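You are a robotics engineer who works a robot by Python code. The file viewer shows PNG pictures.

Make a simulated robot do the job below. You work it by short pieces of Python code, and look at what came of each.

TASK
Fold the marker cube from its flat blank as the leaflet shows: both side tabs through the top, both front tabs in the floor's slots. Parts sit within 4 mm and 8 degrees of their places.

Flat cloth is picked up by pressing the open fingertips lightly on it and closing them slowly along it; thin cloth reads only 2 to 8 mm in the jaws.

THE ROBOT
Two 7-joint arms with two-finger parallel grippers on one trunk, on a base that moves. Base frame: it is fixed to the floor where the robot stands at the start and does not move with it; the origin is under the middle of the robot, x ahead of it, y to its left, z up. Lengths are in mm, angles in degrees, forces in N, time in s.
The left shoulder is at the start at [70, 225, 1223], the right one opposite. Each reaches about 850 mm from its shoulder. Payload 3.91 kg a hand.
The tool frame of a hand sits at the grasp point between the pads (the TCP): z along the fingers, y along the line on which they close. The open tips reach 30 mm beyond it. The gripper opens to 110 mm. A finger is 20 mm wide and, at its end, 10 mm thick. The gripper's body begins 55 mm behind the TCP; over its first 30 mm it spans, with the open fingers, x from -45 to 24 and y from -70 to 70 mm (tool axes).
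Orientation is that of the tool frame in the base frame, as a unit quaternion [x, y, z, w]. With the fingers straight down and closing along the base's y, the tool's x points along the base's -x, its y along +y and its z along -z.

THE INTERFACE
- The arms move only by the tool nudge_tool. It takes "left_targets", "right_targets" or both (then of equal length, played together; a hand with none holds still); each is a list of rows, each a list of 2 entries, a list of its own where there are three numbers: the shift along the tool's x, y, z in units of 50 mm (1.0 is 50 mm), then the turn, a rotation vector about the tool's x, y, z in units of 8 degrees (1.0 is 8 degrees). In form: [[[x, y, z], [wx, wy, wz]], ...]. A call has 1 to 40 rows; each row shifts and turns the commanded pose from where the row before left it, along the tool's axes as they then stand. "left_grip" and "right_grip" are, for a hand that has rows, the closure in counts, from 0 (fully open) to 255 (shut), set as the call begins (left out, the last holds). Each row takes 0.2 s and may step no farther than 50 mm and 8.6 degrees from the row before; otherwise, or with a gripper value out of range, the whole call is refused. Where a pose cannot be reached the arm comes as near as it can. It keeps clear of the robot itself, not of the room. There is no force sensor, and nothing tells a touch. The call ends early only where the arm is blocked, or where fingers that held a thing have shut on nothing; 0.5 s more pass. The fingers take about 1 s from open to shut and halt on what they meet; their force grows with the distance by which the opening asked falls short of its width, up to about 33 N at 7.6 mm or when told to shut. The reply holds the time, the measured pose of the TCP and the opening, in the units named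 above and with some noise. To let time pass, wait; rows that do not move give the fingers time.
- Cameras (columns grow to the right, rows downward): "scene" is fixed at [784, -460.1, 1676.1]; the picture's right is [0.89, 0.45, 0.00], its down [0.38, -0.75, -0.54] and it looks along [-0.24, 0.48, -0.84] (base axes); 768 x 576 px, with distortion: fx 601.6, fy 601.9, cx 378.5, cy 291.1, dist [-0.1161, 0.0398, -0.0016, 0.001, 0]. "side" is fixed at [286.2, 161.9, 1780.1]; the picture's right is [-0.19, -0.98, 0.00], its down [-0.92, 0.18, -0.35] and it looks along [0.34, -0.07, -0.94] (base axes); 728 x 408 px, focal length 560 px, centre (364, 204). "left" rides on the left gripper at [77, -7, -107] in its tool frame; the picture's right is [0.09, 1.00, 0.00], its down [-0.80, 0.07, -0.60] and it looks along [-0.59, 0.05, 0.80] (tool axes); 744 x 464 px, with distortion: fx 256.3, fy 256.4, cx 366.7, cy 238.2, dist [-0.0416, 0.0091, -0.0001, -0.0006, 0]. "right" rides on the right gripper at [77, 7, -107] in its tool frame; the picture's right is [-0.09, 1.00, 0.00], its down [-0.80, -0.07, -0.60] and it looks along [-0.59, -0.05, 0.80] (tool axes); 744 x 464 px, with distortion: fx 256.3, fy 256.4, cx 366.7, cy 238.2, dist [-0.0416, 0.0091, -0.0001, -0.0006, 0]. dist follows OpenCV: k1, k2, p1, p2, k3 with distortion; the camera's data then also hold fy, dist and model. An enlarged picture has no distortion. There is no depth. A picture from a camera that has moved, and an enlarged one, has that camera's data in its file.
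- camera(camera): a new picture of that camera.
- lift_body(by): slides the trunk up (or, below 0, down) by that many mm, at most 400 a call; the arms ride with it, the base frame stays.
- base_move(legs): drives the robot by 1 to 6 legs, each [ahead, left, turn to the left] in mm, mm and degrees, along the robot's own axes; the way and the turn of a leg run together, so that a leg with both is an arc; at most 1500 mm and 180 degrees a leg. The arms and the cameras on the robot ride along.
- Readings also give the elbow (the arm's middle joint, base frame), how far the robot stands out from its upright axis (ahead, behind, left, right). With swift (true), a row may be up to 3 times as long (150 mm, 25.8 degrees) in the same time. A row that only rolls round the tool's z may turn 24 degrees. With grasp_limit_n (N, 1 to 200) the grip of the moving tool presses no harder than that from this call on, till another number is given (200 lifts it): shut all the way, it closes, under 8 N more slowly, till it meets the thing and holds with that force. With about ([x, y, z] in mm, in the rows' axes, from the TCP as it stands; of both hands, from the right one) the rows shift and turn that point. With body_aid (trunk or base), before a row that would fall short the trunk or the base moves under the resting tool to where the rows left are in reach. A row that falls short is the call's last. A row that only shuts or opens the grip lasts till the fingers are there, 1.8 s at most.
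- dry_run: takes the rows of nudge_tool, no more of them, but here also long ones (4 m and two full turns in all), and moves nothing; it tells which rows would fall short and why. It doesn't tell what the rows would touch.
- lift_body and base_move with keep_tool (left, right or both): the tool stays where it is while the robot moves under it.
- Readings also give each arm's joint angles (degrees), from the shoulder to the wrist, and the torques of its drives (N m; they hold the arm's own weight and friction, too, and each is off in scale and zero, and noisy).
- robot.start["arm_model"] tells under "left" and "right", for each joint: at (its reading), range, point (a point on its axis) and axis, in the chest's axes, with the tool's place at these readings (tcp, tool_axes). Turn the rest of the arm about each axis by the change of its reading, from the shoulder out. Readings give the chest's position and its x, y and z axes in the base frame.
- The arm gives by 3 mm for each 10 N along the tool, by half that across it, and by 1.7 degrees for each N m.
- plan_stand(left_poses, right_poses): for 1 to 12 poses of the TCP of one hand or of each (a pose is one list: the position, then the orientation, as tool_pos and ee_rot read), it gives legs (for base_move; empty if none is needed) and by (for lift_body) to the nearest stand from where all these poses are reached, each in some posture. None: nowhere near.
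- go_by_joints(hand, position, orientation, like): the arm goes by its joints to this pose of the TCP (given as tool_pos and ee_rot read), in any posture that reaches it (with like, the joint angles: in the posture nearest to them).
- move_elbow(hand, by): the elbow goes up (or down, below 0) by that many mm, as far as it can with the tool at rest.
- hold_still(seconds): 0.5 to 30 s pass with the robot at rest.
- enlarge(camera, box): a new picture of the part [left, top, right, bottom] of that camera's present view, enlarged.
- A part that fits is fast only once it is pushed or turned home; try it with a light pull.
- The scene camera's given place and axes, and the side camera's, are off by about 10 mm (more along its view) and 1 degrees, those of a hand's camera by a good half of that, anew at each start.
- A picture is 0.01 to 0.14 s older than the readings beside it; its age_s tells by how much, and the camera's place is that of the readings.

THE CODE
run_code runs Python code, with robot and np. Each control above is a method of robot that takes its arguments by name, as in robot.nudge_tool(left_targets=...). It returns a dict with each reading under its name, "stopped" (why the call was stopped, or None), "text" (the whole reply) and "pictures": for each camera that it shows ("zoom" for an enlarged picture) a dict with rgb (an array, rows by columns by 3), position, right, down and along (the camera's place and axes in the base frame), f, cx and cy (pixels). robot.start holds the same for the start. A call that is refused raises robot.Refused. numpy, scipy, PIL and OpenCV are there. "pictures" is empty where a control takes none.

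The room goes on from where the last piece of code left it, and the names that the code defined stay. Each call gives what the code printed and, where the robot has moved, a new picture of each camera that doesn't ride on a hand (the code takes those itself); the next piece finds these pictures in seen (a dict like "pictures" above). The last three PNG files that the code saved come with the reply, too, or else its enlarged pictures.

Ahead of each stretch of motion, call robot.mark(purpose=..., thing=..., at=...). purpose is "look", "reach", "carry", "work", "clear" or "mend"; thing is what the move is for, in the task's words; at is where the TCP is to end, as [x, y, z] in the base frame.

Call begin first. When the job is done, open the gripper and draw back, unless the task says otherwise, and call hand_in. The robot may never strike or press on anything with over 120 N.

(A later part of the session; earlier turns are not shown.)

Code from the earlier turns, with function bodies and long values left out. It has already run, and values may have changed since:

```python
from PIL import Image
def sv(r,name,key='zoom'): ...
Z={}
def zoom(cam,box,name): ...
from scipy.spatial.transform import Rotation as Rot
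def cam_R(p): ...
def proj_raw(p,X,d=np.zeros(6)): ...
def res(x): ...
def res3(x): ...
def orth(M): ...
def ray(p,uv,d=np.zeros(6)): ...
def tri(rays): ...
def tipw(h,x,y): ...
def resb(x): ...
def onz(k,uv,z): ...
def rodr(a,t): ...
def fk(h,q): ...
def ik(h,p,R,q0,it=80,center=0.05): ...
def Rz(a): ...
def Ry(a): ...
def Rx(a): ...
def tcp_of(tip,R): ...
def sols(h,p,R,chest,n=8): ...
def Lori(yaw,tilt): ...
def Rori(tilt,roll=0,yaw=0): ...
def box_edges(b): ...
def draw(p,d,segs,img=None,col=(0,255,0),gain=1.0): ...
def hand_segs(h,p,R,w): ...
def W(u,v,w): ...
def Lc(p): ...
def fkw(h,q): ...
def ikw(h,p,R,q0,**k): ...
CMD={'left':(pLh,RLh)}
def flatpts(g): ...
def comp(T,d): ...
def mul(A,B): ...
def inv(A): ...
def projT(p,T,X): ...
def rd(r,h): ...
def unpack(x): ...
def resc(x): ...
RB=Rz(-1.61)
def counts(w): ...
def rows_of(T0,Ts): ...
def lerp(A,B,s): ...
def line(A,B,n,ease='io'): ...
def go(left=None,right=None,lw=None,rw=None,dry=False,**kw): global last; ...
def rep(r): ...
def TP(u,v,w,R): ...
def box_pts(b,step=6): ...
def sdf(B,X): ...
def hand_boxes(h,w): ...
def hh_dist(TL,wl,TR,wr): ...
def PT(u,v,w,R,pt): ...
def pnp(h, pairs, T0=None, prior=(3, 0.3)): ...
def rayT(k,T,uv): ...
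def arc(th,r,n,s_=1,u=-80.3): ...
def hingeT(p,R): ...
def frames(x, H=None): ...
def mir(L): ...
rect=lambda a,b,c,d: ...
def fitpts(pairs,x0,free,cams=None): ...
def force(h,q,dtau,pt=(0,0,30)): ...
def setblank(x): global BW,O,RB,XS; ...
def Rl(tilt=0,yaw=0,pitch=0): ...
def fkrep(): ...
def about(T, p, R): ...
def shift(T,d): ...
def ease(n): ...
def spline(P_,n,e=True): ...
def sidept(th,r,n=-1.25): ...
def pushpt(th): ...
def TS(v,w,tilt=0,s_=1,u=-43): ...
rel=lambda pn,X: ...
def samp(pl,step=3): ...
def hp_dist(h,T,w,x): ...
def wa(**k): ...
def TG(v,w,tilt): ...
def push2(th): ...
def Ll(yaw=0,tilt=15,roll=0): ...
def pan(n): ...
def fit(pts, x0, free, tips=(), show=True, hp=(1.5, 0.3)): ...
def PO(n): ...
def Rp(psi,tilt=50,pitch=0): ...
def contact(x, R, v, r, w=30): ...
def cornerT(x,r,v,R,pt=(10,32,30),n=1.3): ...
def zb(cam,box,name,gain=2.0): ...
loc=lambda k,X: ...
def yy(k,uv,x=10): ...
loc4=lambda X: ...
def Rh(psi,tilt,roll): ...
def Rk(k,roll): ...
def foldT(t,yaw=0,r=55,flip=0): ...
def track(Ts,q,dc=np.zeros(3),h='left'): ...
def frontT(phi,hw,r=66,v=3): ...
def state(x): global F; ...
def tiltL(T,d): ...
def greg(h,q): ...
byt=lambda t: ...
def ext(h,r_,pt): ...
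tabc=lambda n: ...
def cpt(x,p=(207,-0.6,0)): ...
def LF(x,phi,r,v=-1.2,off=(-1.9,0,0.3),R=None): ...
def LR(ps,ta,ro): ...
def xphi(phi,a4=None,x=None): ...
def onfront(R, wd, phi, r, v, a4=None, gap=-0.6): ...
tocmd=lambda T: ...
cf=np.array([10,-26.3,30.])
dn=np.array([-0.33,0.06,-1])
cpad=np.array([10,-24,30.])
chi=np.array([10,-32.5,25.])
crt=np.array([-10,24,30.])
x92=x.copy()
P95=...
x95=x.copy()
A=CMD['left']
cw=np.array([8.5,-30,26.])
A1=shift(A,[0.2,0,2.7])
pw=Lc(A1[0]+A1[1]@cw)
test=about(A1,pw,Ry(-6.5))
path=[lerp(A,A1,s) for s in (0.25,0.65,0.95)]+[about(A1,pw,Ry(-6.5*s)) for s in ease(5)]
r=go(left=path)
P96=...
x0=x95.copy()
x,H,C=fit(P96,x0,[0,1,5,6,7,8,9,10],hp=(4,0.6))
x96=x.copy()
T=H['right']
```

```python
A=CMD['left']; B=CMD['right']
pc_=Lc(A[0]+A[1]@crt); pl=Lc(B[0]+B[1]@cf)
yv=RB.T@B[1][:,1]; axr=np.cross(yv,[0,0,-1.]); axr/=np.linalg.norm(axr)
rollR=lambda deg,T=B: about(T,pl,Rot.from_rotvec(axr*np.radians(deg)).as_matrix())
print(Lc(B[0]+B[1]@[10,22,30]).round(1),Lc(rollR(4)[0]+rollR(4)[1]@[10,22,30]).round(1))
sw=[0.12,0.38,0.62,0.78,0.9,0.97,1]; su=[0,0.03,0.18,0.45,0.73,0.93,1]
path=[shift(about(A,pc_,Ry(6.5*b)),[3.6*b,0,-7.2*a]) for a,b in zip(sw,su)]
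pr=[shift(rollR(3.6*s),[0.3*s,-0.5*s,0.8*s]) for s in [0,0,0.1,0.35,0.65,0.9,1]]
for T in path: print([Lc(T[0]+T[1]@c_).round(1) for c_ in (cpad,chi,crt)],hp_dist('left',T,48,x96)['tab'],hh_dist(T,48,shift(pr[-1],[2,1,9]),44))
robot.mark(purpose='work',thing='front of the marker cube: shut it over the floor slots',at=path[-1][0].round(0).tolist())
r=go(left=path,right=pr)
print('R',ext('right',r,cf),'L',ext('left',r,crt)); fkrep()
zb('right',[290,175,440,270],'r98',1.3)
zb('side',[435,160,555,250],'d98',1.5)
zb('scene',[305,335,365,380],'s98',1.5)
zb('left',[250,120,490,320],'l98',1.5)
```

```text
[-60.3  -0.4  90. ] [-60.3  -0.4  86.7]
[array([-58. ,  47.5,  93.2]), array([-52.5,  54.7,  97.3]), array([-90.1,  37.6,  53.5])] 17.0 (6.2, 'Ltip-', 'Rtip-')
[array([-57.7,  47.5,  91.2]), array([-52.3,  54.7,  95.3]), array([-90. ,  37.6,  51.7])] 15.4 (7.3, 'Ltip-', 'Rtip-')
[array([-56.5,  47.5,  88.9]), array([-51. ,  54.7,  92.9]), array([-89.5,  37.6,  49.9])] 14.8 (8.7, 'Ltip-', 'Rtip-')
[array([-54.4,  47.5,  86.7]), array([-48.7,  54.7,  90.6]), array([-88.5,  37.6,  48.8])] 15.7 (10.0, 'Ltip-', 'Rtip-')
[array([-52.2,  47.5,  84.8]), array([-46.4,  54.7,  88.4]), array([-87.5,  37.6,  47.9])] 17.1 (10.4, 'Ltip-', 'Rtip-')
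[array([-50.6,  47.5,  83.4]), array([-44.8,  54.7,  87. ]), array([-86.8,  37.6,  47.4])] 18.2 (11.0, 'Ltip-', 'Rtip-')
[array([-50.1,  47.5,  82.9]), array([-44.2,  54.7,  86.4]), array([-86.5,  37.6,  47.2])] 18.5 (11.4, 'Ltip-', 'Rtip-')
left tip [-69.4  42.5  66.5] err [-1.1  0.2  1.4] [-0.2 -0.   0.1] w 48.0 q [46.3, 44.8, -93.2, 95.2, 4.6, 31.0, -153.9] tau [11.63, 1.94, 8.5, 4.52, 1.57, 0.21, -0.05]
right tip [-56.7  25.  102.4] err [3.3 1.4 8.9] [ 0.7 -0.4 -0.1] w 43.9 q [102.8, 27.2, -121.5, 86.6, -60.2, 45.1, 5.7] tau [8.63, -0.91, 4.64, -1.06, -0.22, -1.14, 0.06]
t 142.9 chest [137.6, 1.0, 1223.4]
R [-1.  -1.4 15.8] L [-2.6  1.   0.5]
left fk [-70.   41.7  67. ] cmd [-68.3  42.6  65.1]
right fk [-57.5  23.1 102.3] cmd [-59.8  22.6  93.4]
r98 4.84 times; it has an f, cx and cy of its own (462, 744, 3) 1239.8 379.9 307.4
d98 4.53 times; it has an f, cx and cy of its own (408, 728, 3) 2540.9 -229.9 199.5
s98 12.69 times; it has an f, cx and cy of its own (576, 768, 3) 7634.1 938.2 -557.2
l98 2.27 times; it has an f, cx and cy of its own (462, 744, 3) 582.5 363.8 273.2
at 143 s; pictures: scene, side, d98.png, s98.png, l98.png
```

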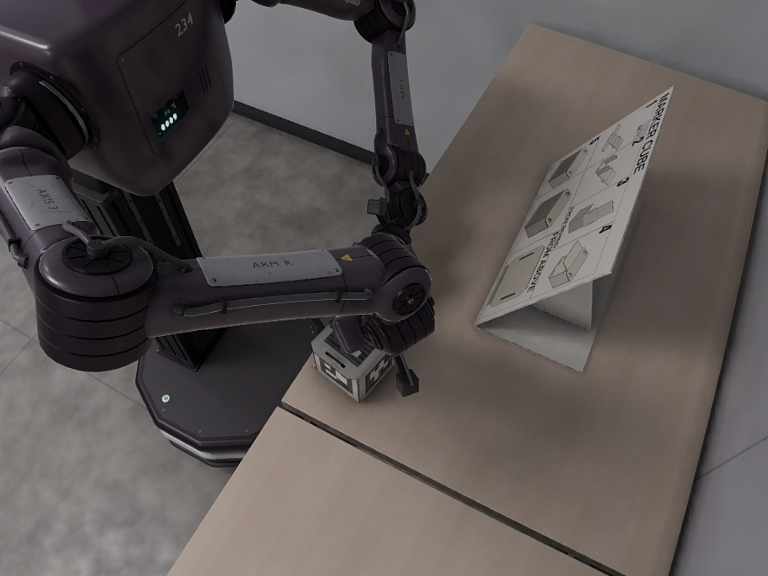

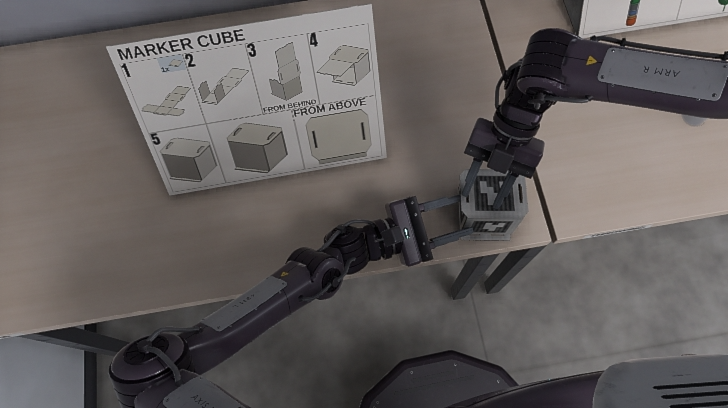

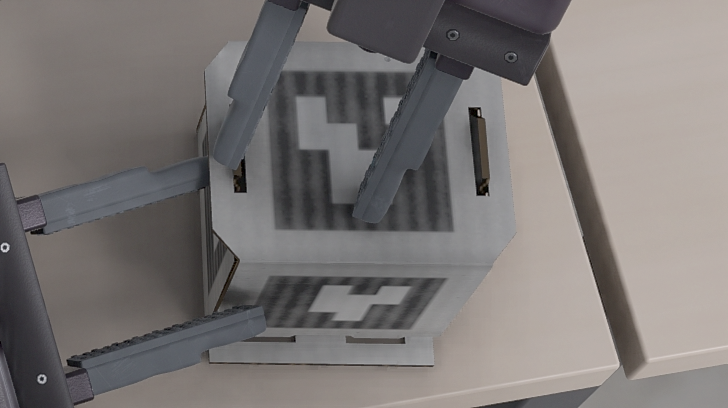

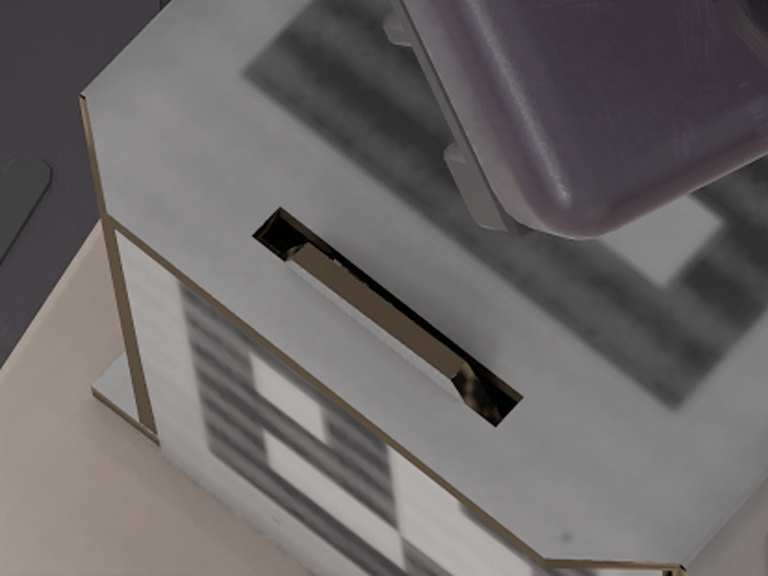

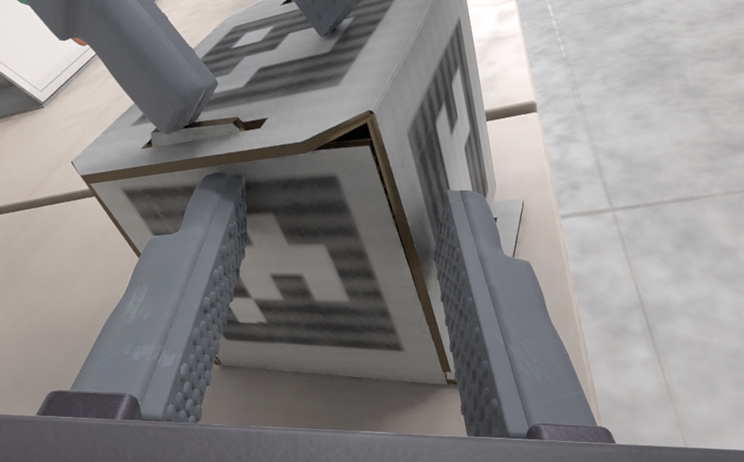

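```python
zb('side',[462,228,520,246],'d99',1.5)
zb('left',[370,230,440,300],'l99',1.7)
P98={'l98':{'W1a-':(79,176),'W1b-':(301,142),'W1b':(305,153),'S1bo-':(259,128),'S1bi-':(268,118),'S1ao-':(141,149),'H451-':(370,110),'A1f-':(370,146),'F2':(523,200),'T1f-':(232,124),'T1f':(238,117)},
's98':{'F2':(91,388),'E2':(156,433),'E2-':(140,421),'W2b-':(105,212),'W2a-':(543,559),'S2bo-':(252,237),'S2bi-':(280,207),'S2ao-':(496,427),'S2ai-':(524,398),'T2f':(308,241),'T2f-':(293,256)}}
x0=x96.copy(); x0[9]=87.5; x0[10]=92
x,H,C=fit(P98,x0,[0,1,3,4,5,6,7,8,9,10],hp=(3,0.6)); state(x); x98=x.copy()
T=H['left']; print([loc(0,T[0]+T[1]@c_).round(1) for c_ in (cpad,chi,crt)],hp_dist('left',T,48,x))
```

```text
d99 12.55 times; it has an f, cx and cy of its own (408, 728, 3) 7035.1 -1230.1 -210.2
l99 6.56 times; it has an f, cx and cy of its own (462, 744, 3) 1680.6 119.0 54.1
x [  4.62   4.96   0.    -0.41   0.05 -11.    89.52  89.63  89.84  87.36
  92.92]
sd [0.16 0.18 0.09 0.09 0.14 0.19 0.08 0.08 0.17 0.23]
res [ 0.3 -1.3  0.5 -0.3  1.7  0.2 -0.4  1.6 -0.5 -0.  -1.6  0.3 -3.  -1.3
  0.1  0.7  0.2 -0.2  0.8 -0.2  0.1  0.3 -0.3 -0.2  0.2  0.3 -0.2 -0.4
  1.9  0.2 -0.1 -2.4  0.2  0.7  0.8  0.8 -2.6  0.2 -2.2 -1.5  0.9 -0.3
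 -0.1  1.5]
left true tip [-70.67  42.16  66.49] true-cmd [-2.37 -0.41  1.42] [-0.32 -0.12 -0.07]
right true tip [-59.76  22.59  93.45] true-cmd [-0. -0. -0.] [0. 0. 0.]
hinge45 [-87.24   0.    95.39] tab in [-85.68  30.6    5.2 ] tab out [-88.43  30.6    5.19]
L corners on front [array([236.9,  29.5, -25.9]), array([218.3,  25.5, -32.1])] R on top [array([135.2,  43.1,   6.1])]
[array([-52.5,  47.6,  84.7]), array([-46.7,  54.7,  88.2]), array([-88.9,  37.8,  48.9])] {0: '42.3tip+', 1: '1.2tip-', 2: '76.9tip+', 3: '38.7tip-', 4: '3.2tip-', 5: '1.1tip+', 'tab': 18.8}
at 143 s; pictures: d99.png, l99.png
```

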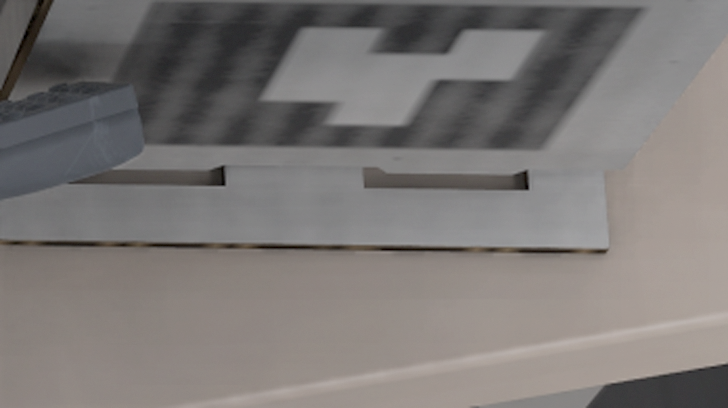

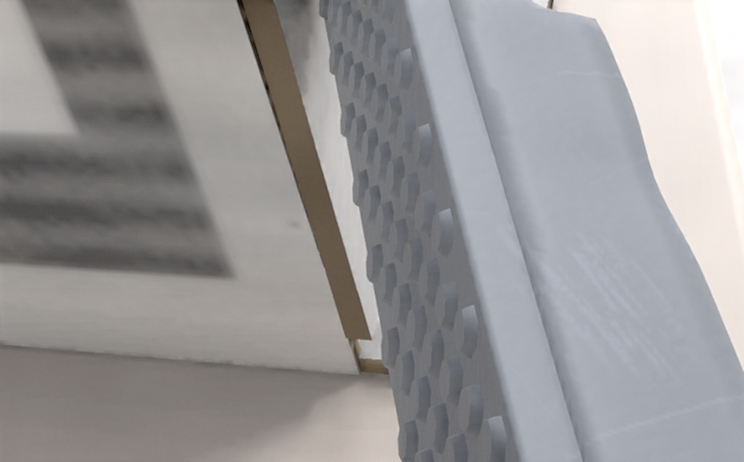

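```python
A=CMD['left']; B=CMD['right']; pl=Lc(B[0]+B[1]@cf)
pr=[rollR(5.8*s,B) for s in ease(8)]
path=[shift(A,np.array([-0.15,0,-3.5])*s) for s in list(ease(6))+[1,1]]
robot.mark(purpose='work',thing='top of the marker cube: press it home, front tabs into the floor slots',at=pr[-1][0].round(0).tolist())
r=go(left=path,right=pr)
print('R',ext('right',r,(10,0,30)),'L',ext('left',r,crt)); fkrep()
zb('right',[290,175,440,270],'r100',1.3)
zb('side',[462,228,520,246],'d100',1.5)
zb('scene',[305,335,365,380],'s100',1.5)
zb('left',[250,120,490,320],'l100',1.5)
```

```text
left tip [-70.4  42.   61.9] err [-1.9 -0.1  0.3] [-0.2  0.2 -0.1] w 48.0 q [45.9, 44.3, -93.3, 94.3, 4.8, 31.7, -154.0] tau [11.47, 2.66, 7.85, 3.44, 1.55, 0.16, -0.12]
right tip [-56.4  22.4  99.7] err [ 3.6 -0.4  9. ] [-0.4  0.3 -0.1] w 44.0 q [102.0, 31.4, -120.1, 90.0, -57.3, 42.2, 5.1] tau [6.73, -0.95, 3.77, -0.67, 0.14, -1.69, -0.31]
t 144.6 chest [137.5, 0.9, 1223.4]
R [-1.3 -2.5 21.2] L [-2.2 -0.7  1.1]
left fk [-70.8  41.1  62.7] cmd [-68.5  42.6  61.6]
right fk [-58.4  22.8 100.7] cmd [-59.9  22.2  90.8]
r100 4.84 times; it has an f, cx and cy of its own (462, 744, 3) 1239.8 379.9 307.4
d100 12.55 times; it has an f, cx and cy of its own (408, 728, 3) 7035.1 -1230.1 -210.2
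s100 12.69 times; it has an f, cx and cy of its own (576, 768, 3) 7634.1 938.2 -557.2
l100 2.27 times; it has an f, cx and cy of its own (462, 744, 3) 582.5 363.8 273.2
at 145 s; pictures: scene, side, d100.png, s100.png, l100.png
```

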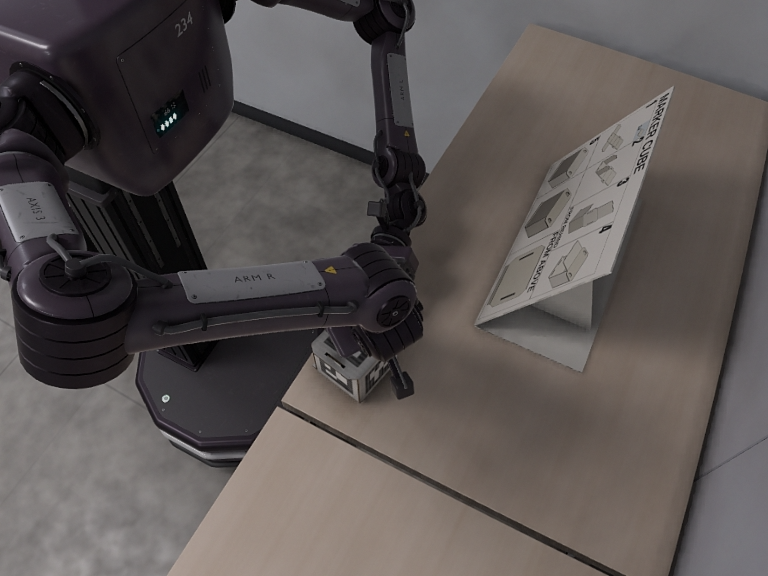

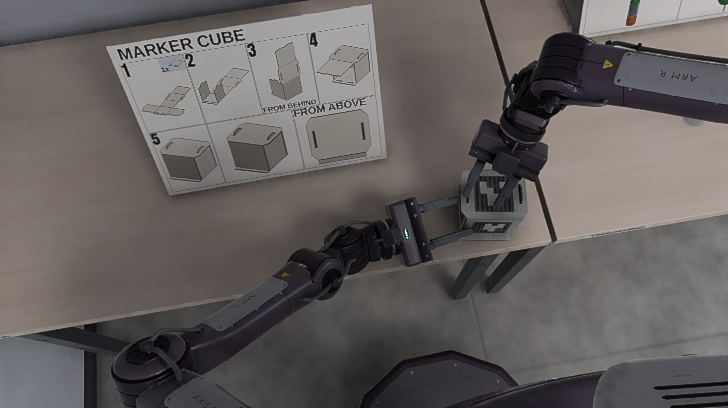

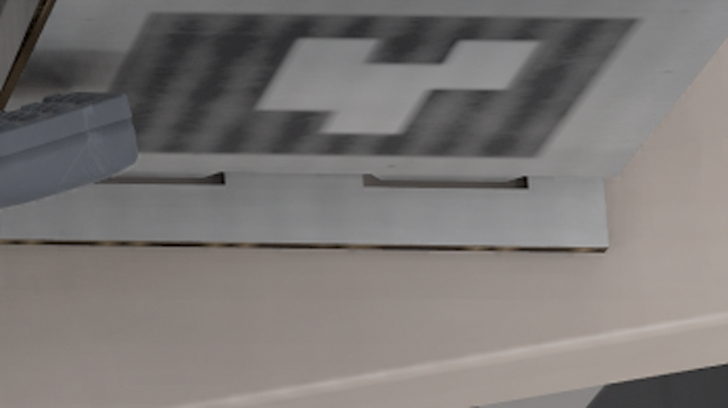

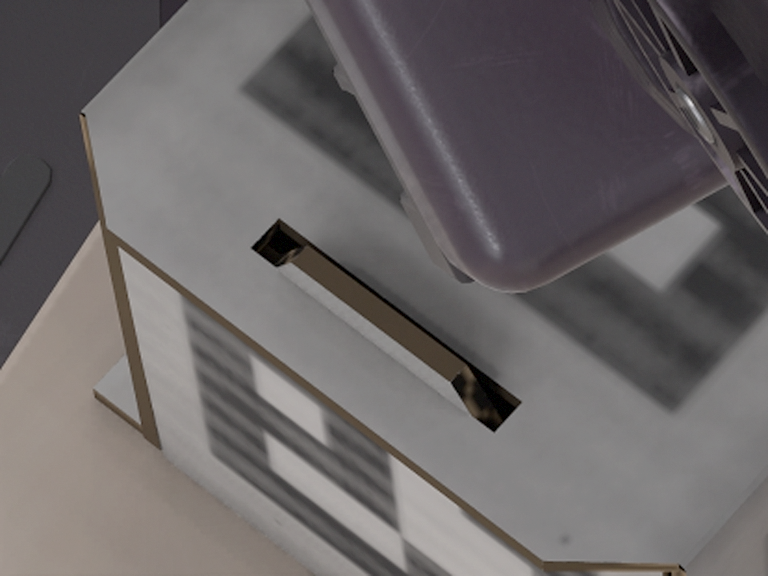

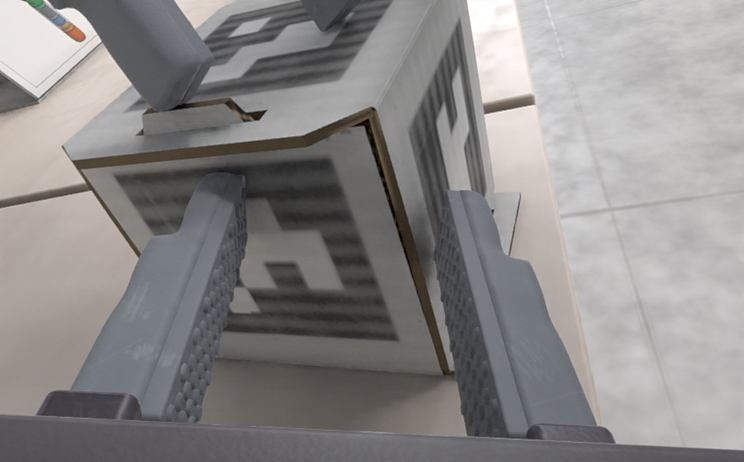

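```python
P100={'l100':{'W1a-':(73,161),'W1b-':(303,136),'W1b':(307,147),'S1bo-':(259,120),'S1bi-':(268,110),'S1ao-':(135,136),'H451-':(372,107),'A1f-':(364,125),'F2':(520,192),'T1f-':(224,103),'T1f':(230,97),'T1b-':(143,116)},
's100':{'F2':(93,390),'E2':(161,449),'E2-':(144,436),'W2b-':(106,227),'W2a-':(543,561),'S2bo-':(250,248),'S2bi-':(279,218),'S2ao-':(495,432),'S2ai-':(523,403),'T2f':(307,243),'T2f-':(291,259)}}
x0=x98.copy(); x0[9]=90; x0[10]=90
x,H,C=fit(P100,x0,[0,1,3,4,5,6,7,8,9,10],hp=(3,0.6)); state(x); x100=x.copy()
zb('left',[370,230,440,300],'l101',1.7)
zb('left',[270,135,390,210],'l102',1.5)
Image.open('r100.png').save('a.png')
```

```text
x [  4.77   5.23   0.    -0.22  -0.08 -10.83  89.36  89.51  89.99  90.04
  90.24]
sd [0.2  0.24 0.11 0.1  0.21 0.19 0.09 0.08 0.18 0.24]
res [-0.9 -1.5  0.1 -0.8  0.7 -0.1 -0.4  1.4 -0.5  0.1 -0.2  0.3 -2.8 -1.9
  0.4  0.9  0.4 -0.4  0.9  1.   0.4  0.8  0.4 -0.6 -0.2 -0.9 -0.5 -0.1
  0.2  0.4  0.9  0.5 -1.3 -3.4  1.4  1.6  0.9  1.6 -3.  -1.  -2.7 -2.8
  0.6  0.2  0.6  1.2]
left true tip [-71.12  43.02  62.12] true-cmd [-2.67  0.46  0.55] [-0.61 -0.25 -0.25]
right true tip [-59.9   22.24  90.76] true-cmd [ 0.  0. -0.] [0. 0. 0.]
hinge45 [-87.58  -0.    90.99] tab in [-85.78  30.6    0.79] tab out [-88.53  30.6    0.78]
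L corners on front [array([236.8,  30.4, -26.1]), array([218.1,  26.7, -32.3])] R on top [array([134.9,  43.1,   4.2])]
l101 6.56 times; it has an f, cx and cy of its own (462, 744, 3) 1680.6 119.0 54.1
l102 6.07 times; it has an f, cx and cy of its own (462, 744, 3) 1555.7 597.5 633.2
at 145 s; pictures: l101.png, l102.png, a.png
```

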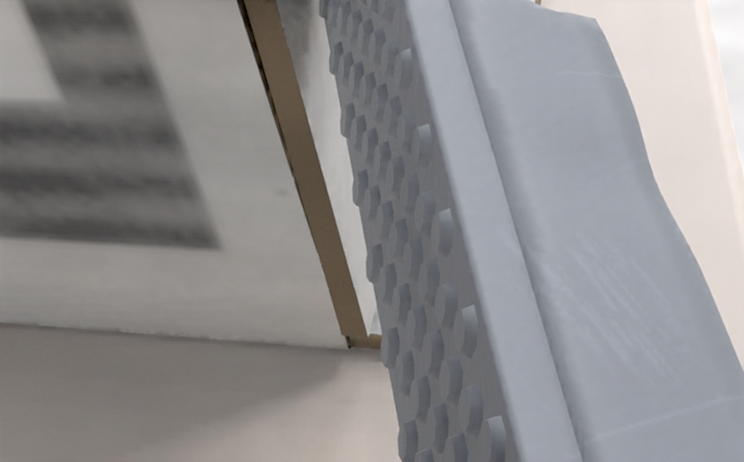

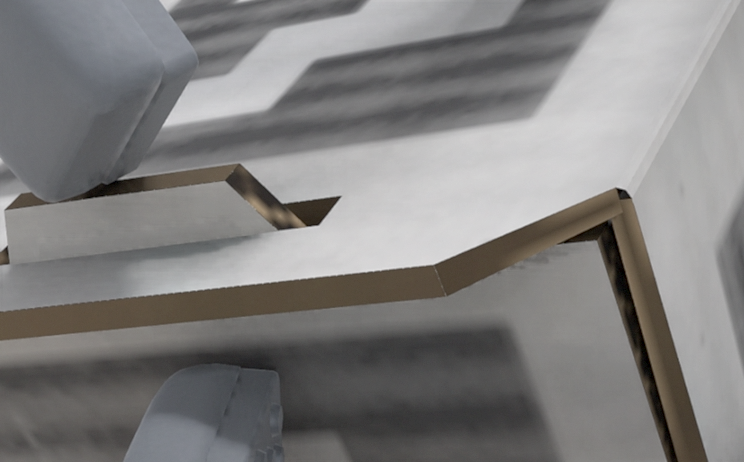

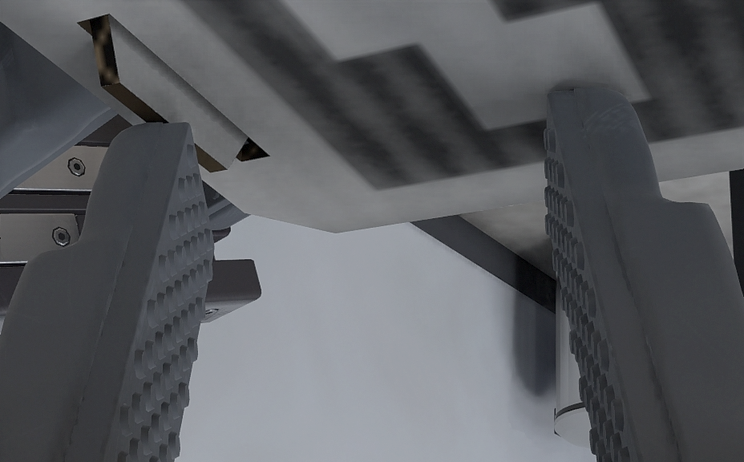

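```python
A=CMD['left']; B=CMD['right']; pl=Lc(B[0]+B[1]@cf)
pr=[rollR(a,B) for a in [0.5,1.0,1.0,0.3,-1.0,-2.2,-2.8,-2.8,-2.8,-2.8]]
path=[shift(A,[-2.6*a,0,10.2*b]) for a,b in zip([0,0,0.2,0.6,0.9,1,1,1,1,1],[0,0,0.03,0.15,0.33,0.52,0.7,0.85,0.96,1])]
robot.mark(purpose='work',thing='top of the marker cube: press home and try the fit with a light pull',at=path[-1][0].round(0).tolist())
r=go(left=path,right=pr)
print('R',ext('right',r,cf),'L',ext('left',r,chi)); fkrep()
zb('right',[290,175,440,270],'r103',1.3)
zb('side',[462,228,520,246],'d103',1.5)
zb('scene',[305,335,365,380],'s103',1.5)
zb('left',[250,120,490,320],'l103',1.5)
```

```text
left tip [-71.7  42.8  69.5] err [-0.7  0.4 -2.2] [0.1 0.5 0.2] w 47.5 q [46.5, 45.7, -93.1, 96.6, 4.2, 30.3, -153.6] tau [12.92, 1.53, 9.21, 7.13, 2.03, 1.52, -0.17]
right tip [-57.8  23.3  99.3] err [ 2.2 -0.   7.1] [ 0.9  0.2 -0.2] w 43.1 q [102.0, 30.1, -120.4, 88.8, -58.5, 43.4, 5.2] tau [9.15, -0.11, 4.54, -1.34, -0.24, -1.64, 0.01]
t 146.7 chest [138.5, -0.0, 1223.3]
R [-2.9 -1.1 16. ] L [ 1.3 -0.3 -5. ]
left fk [-72.9  42.5  70.9] cmd [-71.1  42.6  71.8]
right fk [-59.6  22.3 100.7] cmd [-59.8  22.4  92.1]
r103 4.84 times; it has an f, cx and cy of its own (462, 744, 3) 1239.8 379.9 307.4
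d103 12.55 times; it has an f, cx and cy of its own (408, 728, 3) 7035.1 -1230.1 -210.2
s103 12.69 times; it has an f, cx and cy of its own (576, 768, 3) 7634.1 938.2 -557.2
l103 2.27 times; it has an f, cx and cy of its own (462, 744, 3) 582.5 363.8 273.2
at 147 s; pictures: scene, side, d103.png, s103.png, l103.png
```

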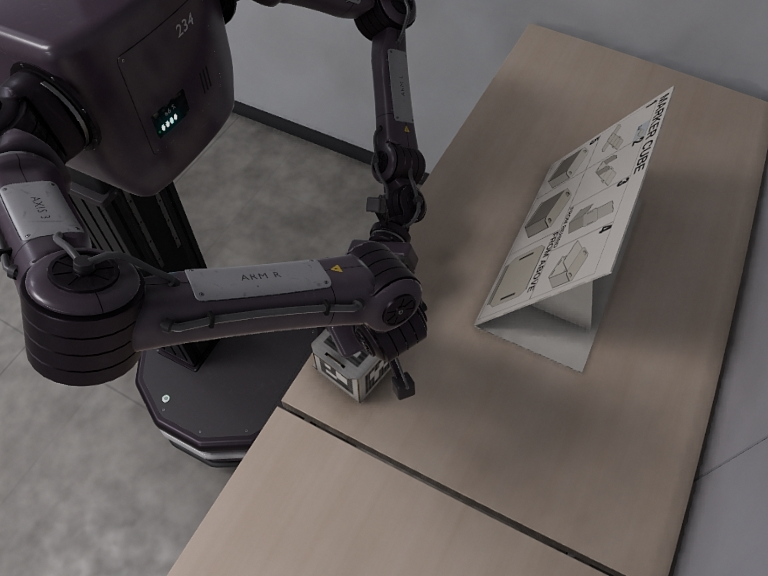

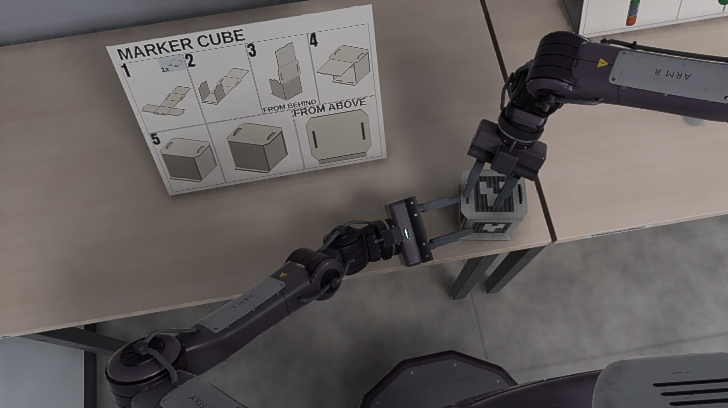

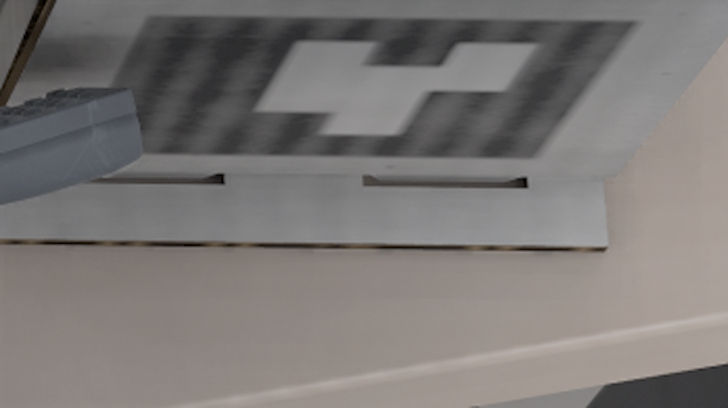

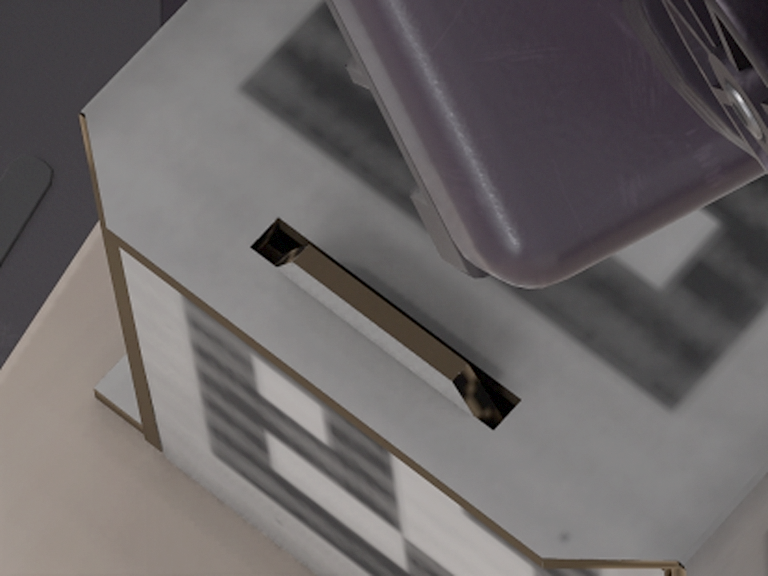

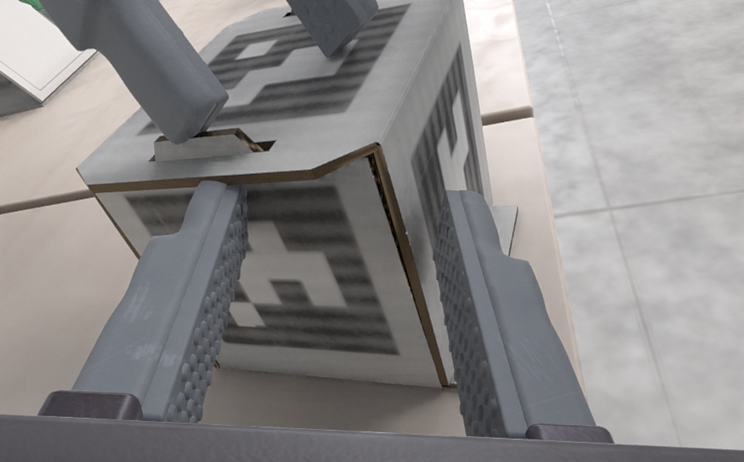

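```python
A=CMD['left']; B=CMD['right']; zb_=RB.T@A[1][:,2]
L1=[shift(A,d_) for d_ in ([-0.2,0,-2],np.array([-0.8,0,-5])-zb_*1.5,np.array([-1.5,0,-6.5])-zb_*8,np.array([-2,0,-6])-zb_*20,np.array([-2,0,-3])-zb_*34)]
R1=[shift(B,d_) for d_ in ([0,0,0],-dn*2,-dn*6.5,-dn*7.5+[1,0,8],-dn*7.5+[3,0,20])]
Le=shift(L1[-1],-zb_*95+[0,0,55]); Re=shift(R1[-1],[0,-35,105])
L2=line(L1[-1],Le,7,'o'); R2=line(R1[-1],Re,7,'o')
t=go(left=L1+L2,right=R1+R2,dry=True); print(t)
for a,b in zip([L1[-1]]+L2,[R1[-1]]+R2): print(hh_dist(a,110,b,110),hp_dist('left',a,110,x100)[4],hp_dist('right',b,110,x100)[4])
assert 'every row' in t
robot.mark(purpose='clear',thing='marker cube',at=Le[0].round(0).tolist())
go(left=L1,right=R1)
r=go(left=L2,right=R2,lw=110,rw=110)
zb('scene',[295,305,405,405],'s104',1.5)
zb('side',[440,160,550,250],'d104',1.5)
zb('left',[260,130,480,280],'l104',1.5)
```

```text
every row is in reach
(20.0, 'Ltip-', 'Rtip-') 33.4tip- 17.8tip+
(47.2, 'Ltip-', 'Rtip-') 55.7tip- 41.1tip+
(74.1, 'Ltip-', 'Rtip-') 77.0tip- 63.3tip+
(98.5, 'Ltip-', 'Rtip-') 93.6tip+ 83.5tip+
(119.3, 'Ltip-', 'Rtip-') 107.3tip+ 100.4tip+
(135.1, 'Ltip-', 'Rtip-') 118.3tip+ 113.2tip+
(144.9, 'Ltip-', 'Rtip-') 125.3tip+ 121.1tip+
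(148.2, 'Ltip-', 'Rtip-') 127.7tip+ 123.8tip+
left tip [-84.6  73.7  72.4] err [-0.1 -0.7  0.6] [-0.1  0.2  0.1] w 47.5 q [46.1, 51.0, -93.3, 98.7, 4.6, 33.7, -154.2] tau [10.42, 2.94, 7.16, 4.6, 1.31, 0.71, -0.08]
right tip [-56.9  20.  120.3] err [-2.9 -1.4  0.8] [ 0.   0.  -0.1] w 44.1 q [104.5, 30.4, -119.7, 89.6, -61.0, 44.7, 5.4] tau [13.03, -0.06, 10.28, -1.83, 0.23, 0.57, -0.02]
t 148.9 chest [138.9, 0.5, 1224.4]
left tip [-117.6  164.2  134.2] err [-0.5  0.9 -0.8] [0.1 0.3 0.2] w 109.6 q [49.6, 70.7, -90.9, 110.4, 1.7, 41.4, -150.5] tau [9.4, 5.0, 7.45, 3.65, 1.3, 0.77, -0.02]
right tip [-55.  -12.9 225.5] err [-0.7  0.2  1. ] [ 0.1 -0.1 -0. ] w 110.0 q [118.8, 35.9, -119.7, 94.6, -70.8, 54.2, 2.2] tau [11.76, -1.34, 9.66, -3.02, 0.09, 0.76, -0.13]
t 150.7 chest [138.4, 1.0, 1224.2]
s104 5.72 times; it has an f, cx and cy of its own (576, 768, 3) 3438.6 548.2 -79.7
d104 4.53 times; it has an f, cx and cy of its own (408, 728, 3) 2540.9 -229.9 199.5
l104 3.04 times; it has an f, cx and cy of its own (462, 744, 3) 778.8 361.2 333.6
at 151 s; pictures: scene, side, s104.png, d104.png, l104.png
```

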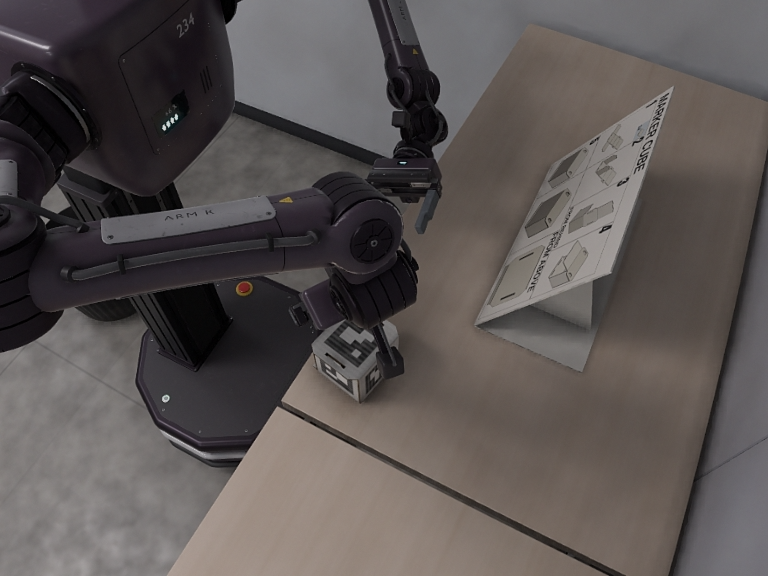

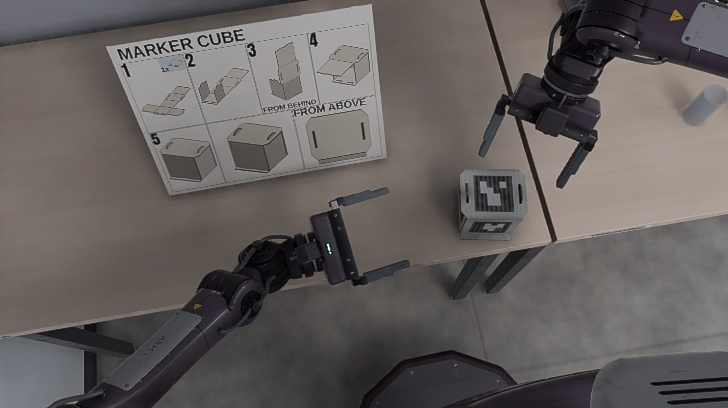

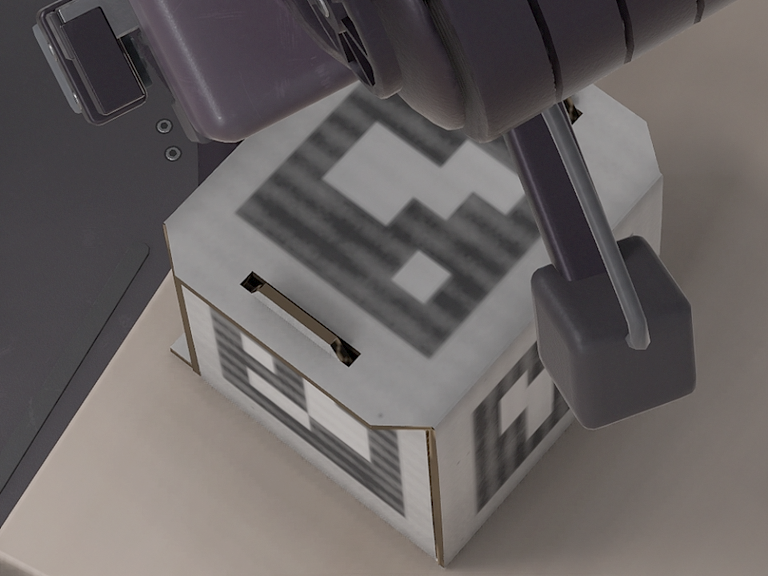

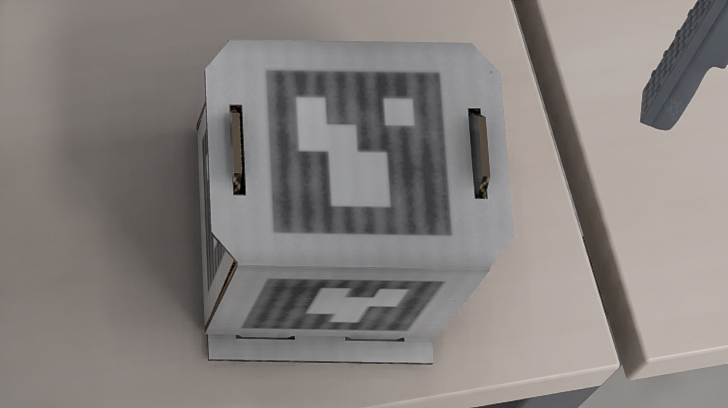

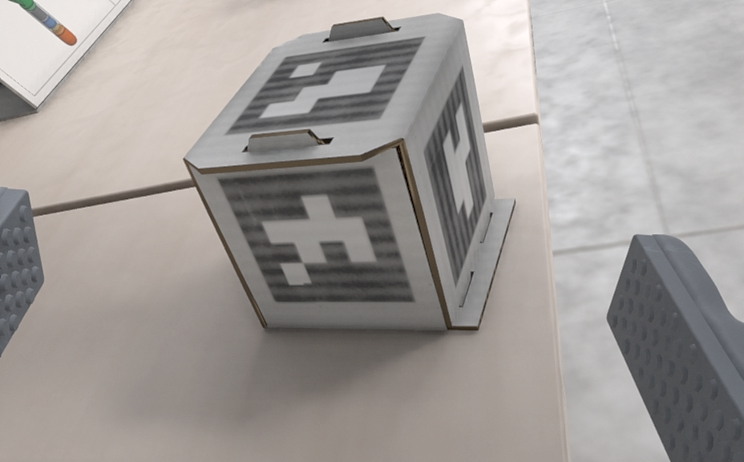

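```python
robot.hold_still(seconds=2)
zb('left',[260,130,480,280],'l105',1.5)
zb('side',[462,228,520,246],'d105',1.5)
zb('left',[380,185,430,245],'l106',1.5)
print('change',np.abs(Z['l105']['rgb'].astype(float)-Z['l104']['rgb'])[10:340,180:520].mean())
PF={'l105':{'F1':(478,326),'F2':(516,199),'W1a-':(197,168),'W1b-':(360,155),'H451-':(403,138),'S1bo-':(329,144),'S1ao-':(241,152),'T1b-':(250,138)},
'd104':{'F1':(208,358),'F2':(433,362),'S1ao-':(229,104),'S1ai-':(243,105),'S1bo-':(233,195),'S1bi-':(246,195),'S2ai-':(468,108),'S2ao-':(481,108),'S2bo-':(488,199),'S2bi-':(475,198)},
's104':{'F2':(169,347),'E2':(200,375),'E2-':(193,369),'W2b-':(175,274),'W2a-':(371,425),'S2bo-':(240,284),'S2bi-':(253,270),'S2ao-':(350,366),'S2ai-':(361,353)}}
x,H,C=fit(PF,x100,[0,1,5,8,9,10],hp=(3,0.6)); state(x)
```

```text
l105 3.04 times; it has an f, cx and cy of its own (462, 744, 3) 778.8 361.2 333.6
d105 12.55 times; it has an f, cx and cy of its own (408, 728, 3) 7035.1 -1230.1 -210.2
l106 7.68 times; it has an f, cx and cy of its own (462, 744, 3) 1967.2 76.6 409.7
change 5.055953654188948
x [  5.7    4.83   0.    -0.22  -0.08 -11.19  89.36  89.51  90.08  89.61
  90.84]
sd [0.24 0.11 0.12 0.16 0.3  0.35]
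res [-0.3  1.6 -0.1 -0.6  1.1 -0.5  0.8 -0.6 -2.1 -1.7  0.2  0.5 -0.4  0.3
  0.   1.3  0.6  0.8  0.9  0.9 -0.2  0.5 -1.1 -0.3 -0.7 -0.4 -0.4 -0.2
 -0.6  0.2 -0.4  0.4 -0.5 -0.2 -0.9  0.6  0.6  0.7  0.4 -0.5  0.1 -0.2
  0.1  0.1 -0.9 -0.3  0.1  0.6  0.1  1.1 -1.9  1.4 -0.1  0.5]
left true tip [-116.9   161.76  134.13] true-cmd [ 0.11 -1.57 -0.88] [-0.01  0.66  0.15]
right true tip [-54.37 -13.07 224.56] true-cmd [0. 0. 0.] [0. 0. 0.]
hinge45 [-87.72  -0.    91.51] tab in [-85.53  30.6    1.33] tab out [-88.28  30.6    1.31]
L corners on front [array([163.7, 148.6, -72.9]), array([144.9, 144.5, -78.6])] R on top [array([ 131. ,    7.4, -128. ])]
at 153 s; pictures: scene, side, l105.png, d105.png, l106.png
```

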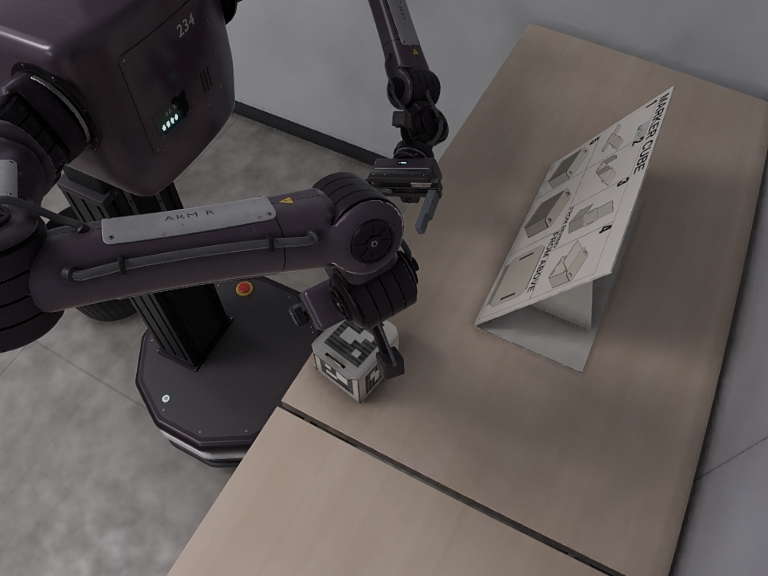

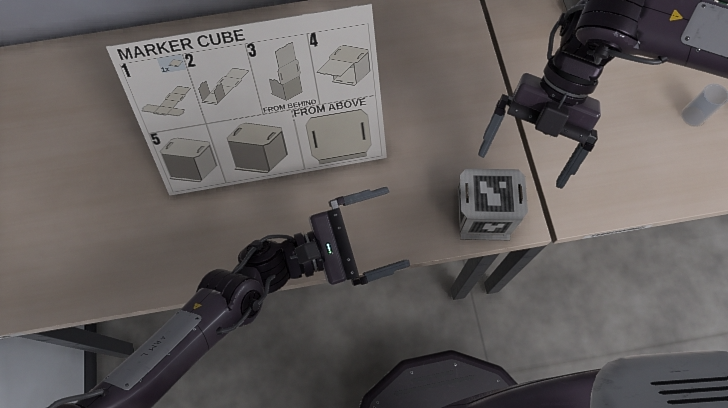

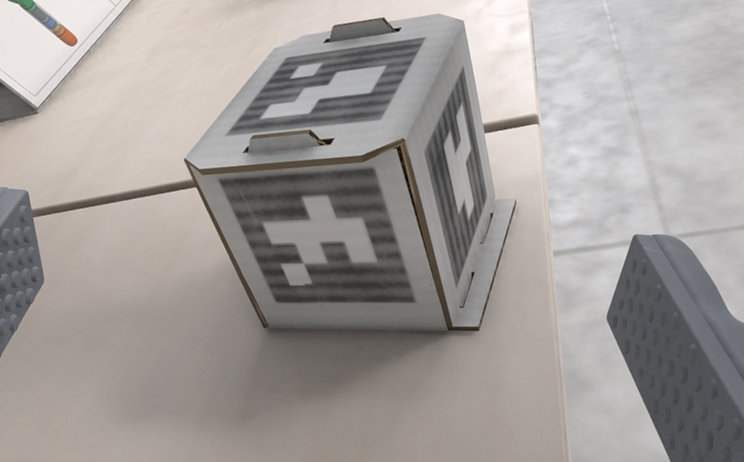

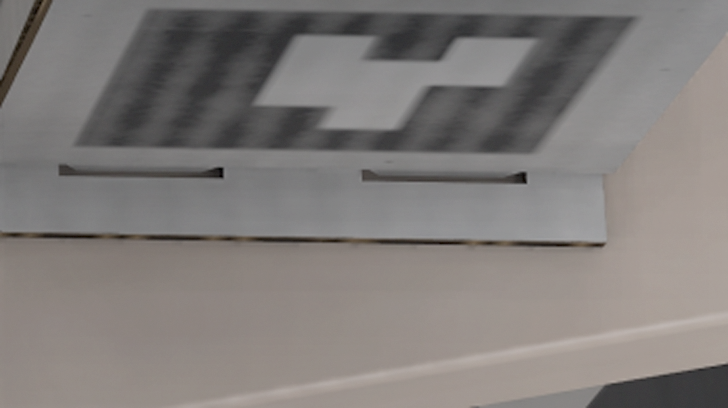

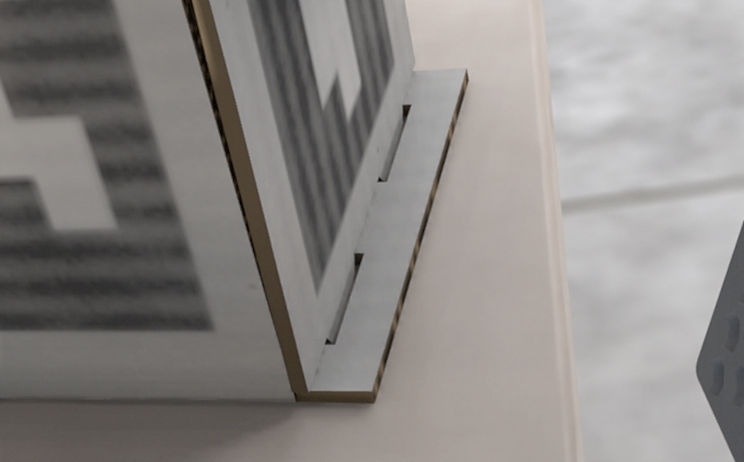

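Request:
hand_in()

```text
Handed in.
```

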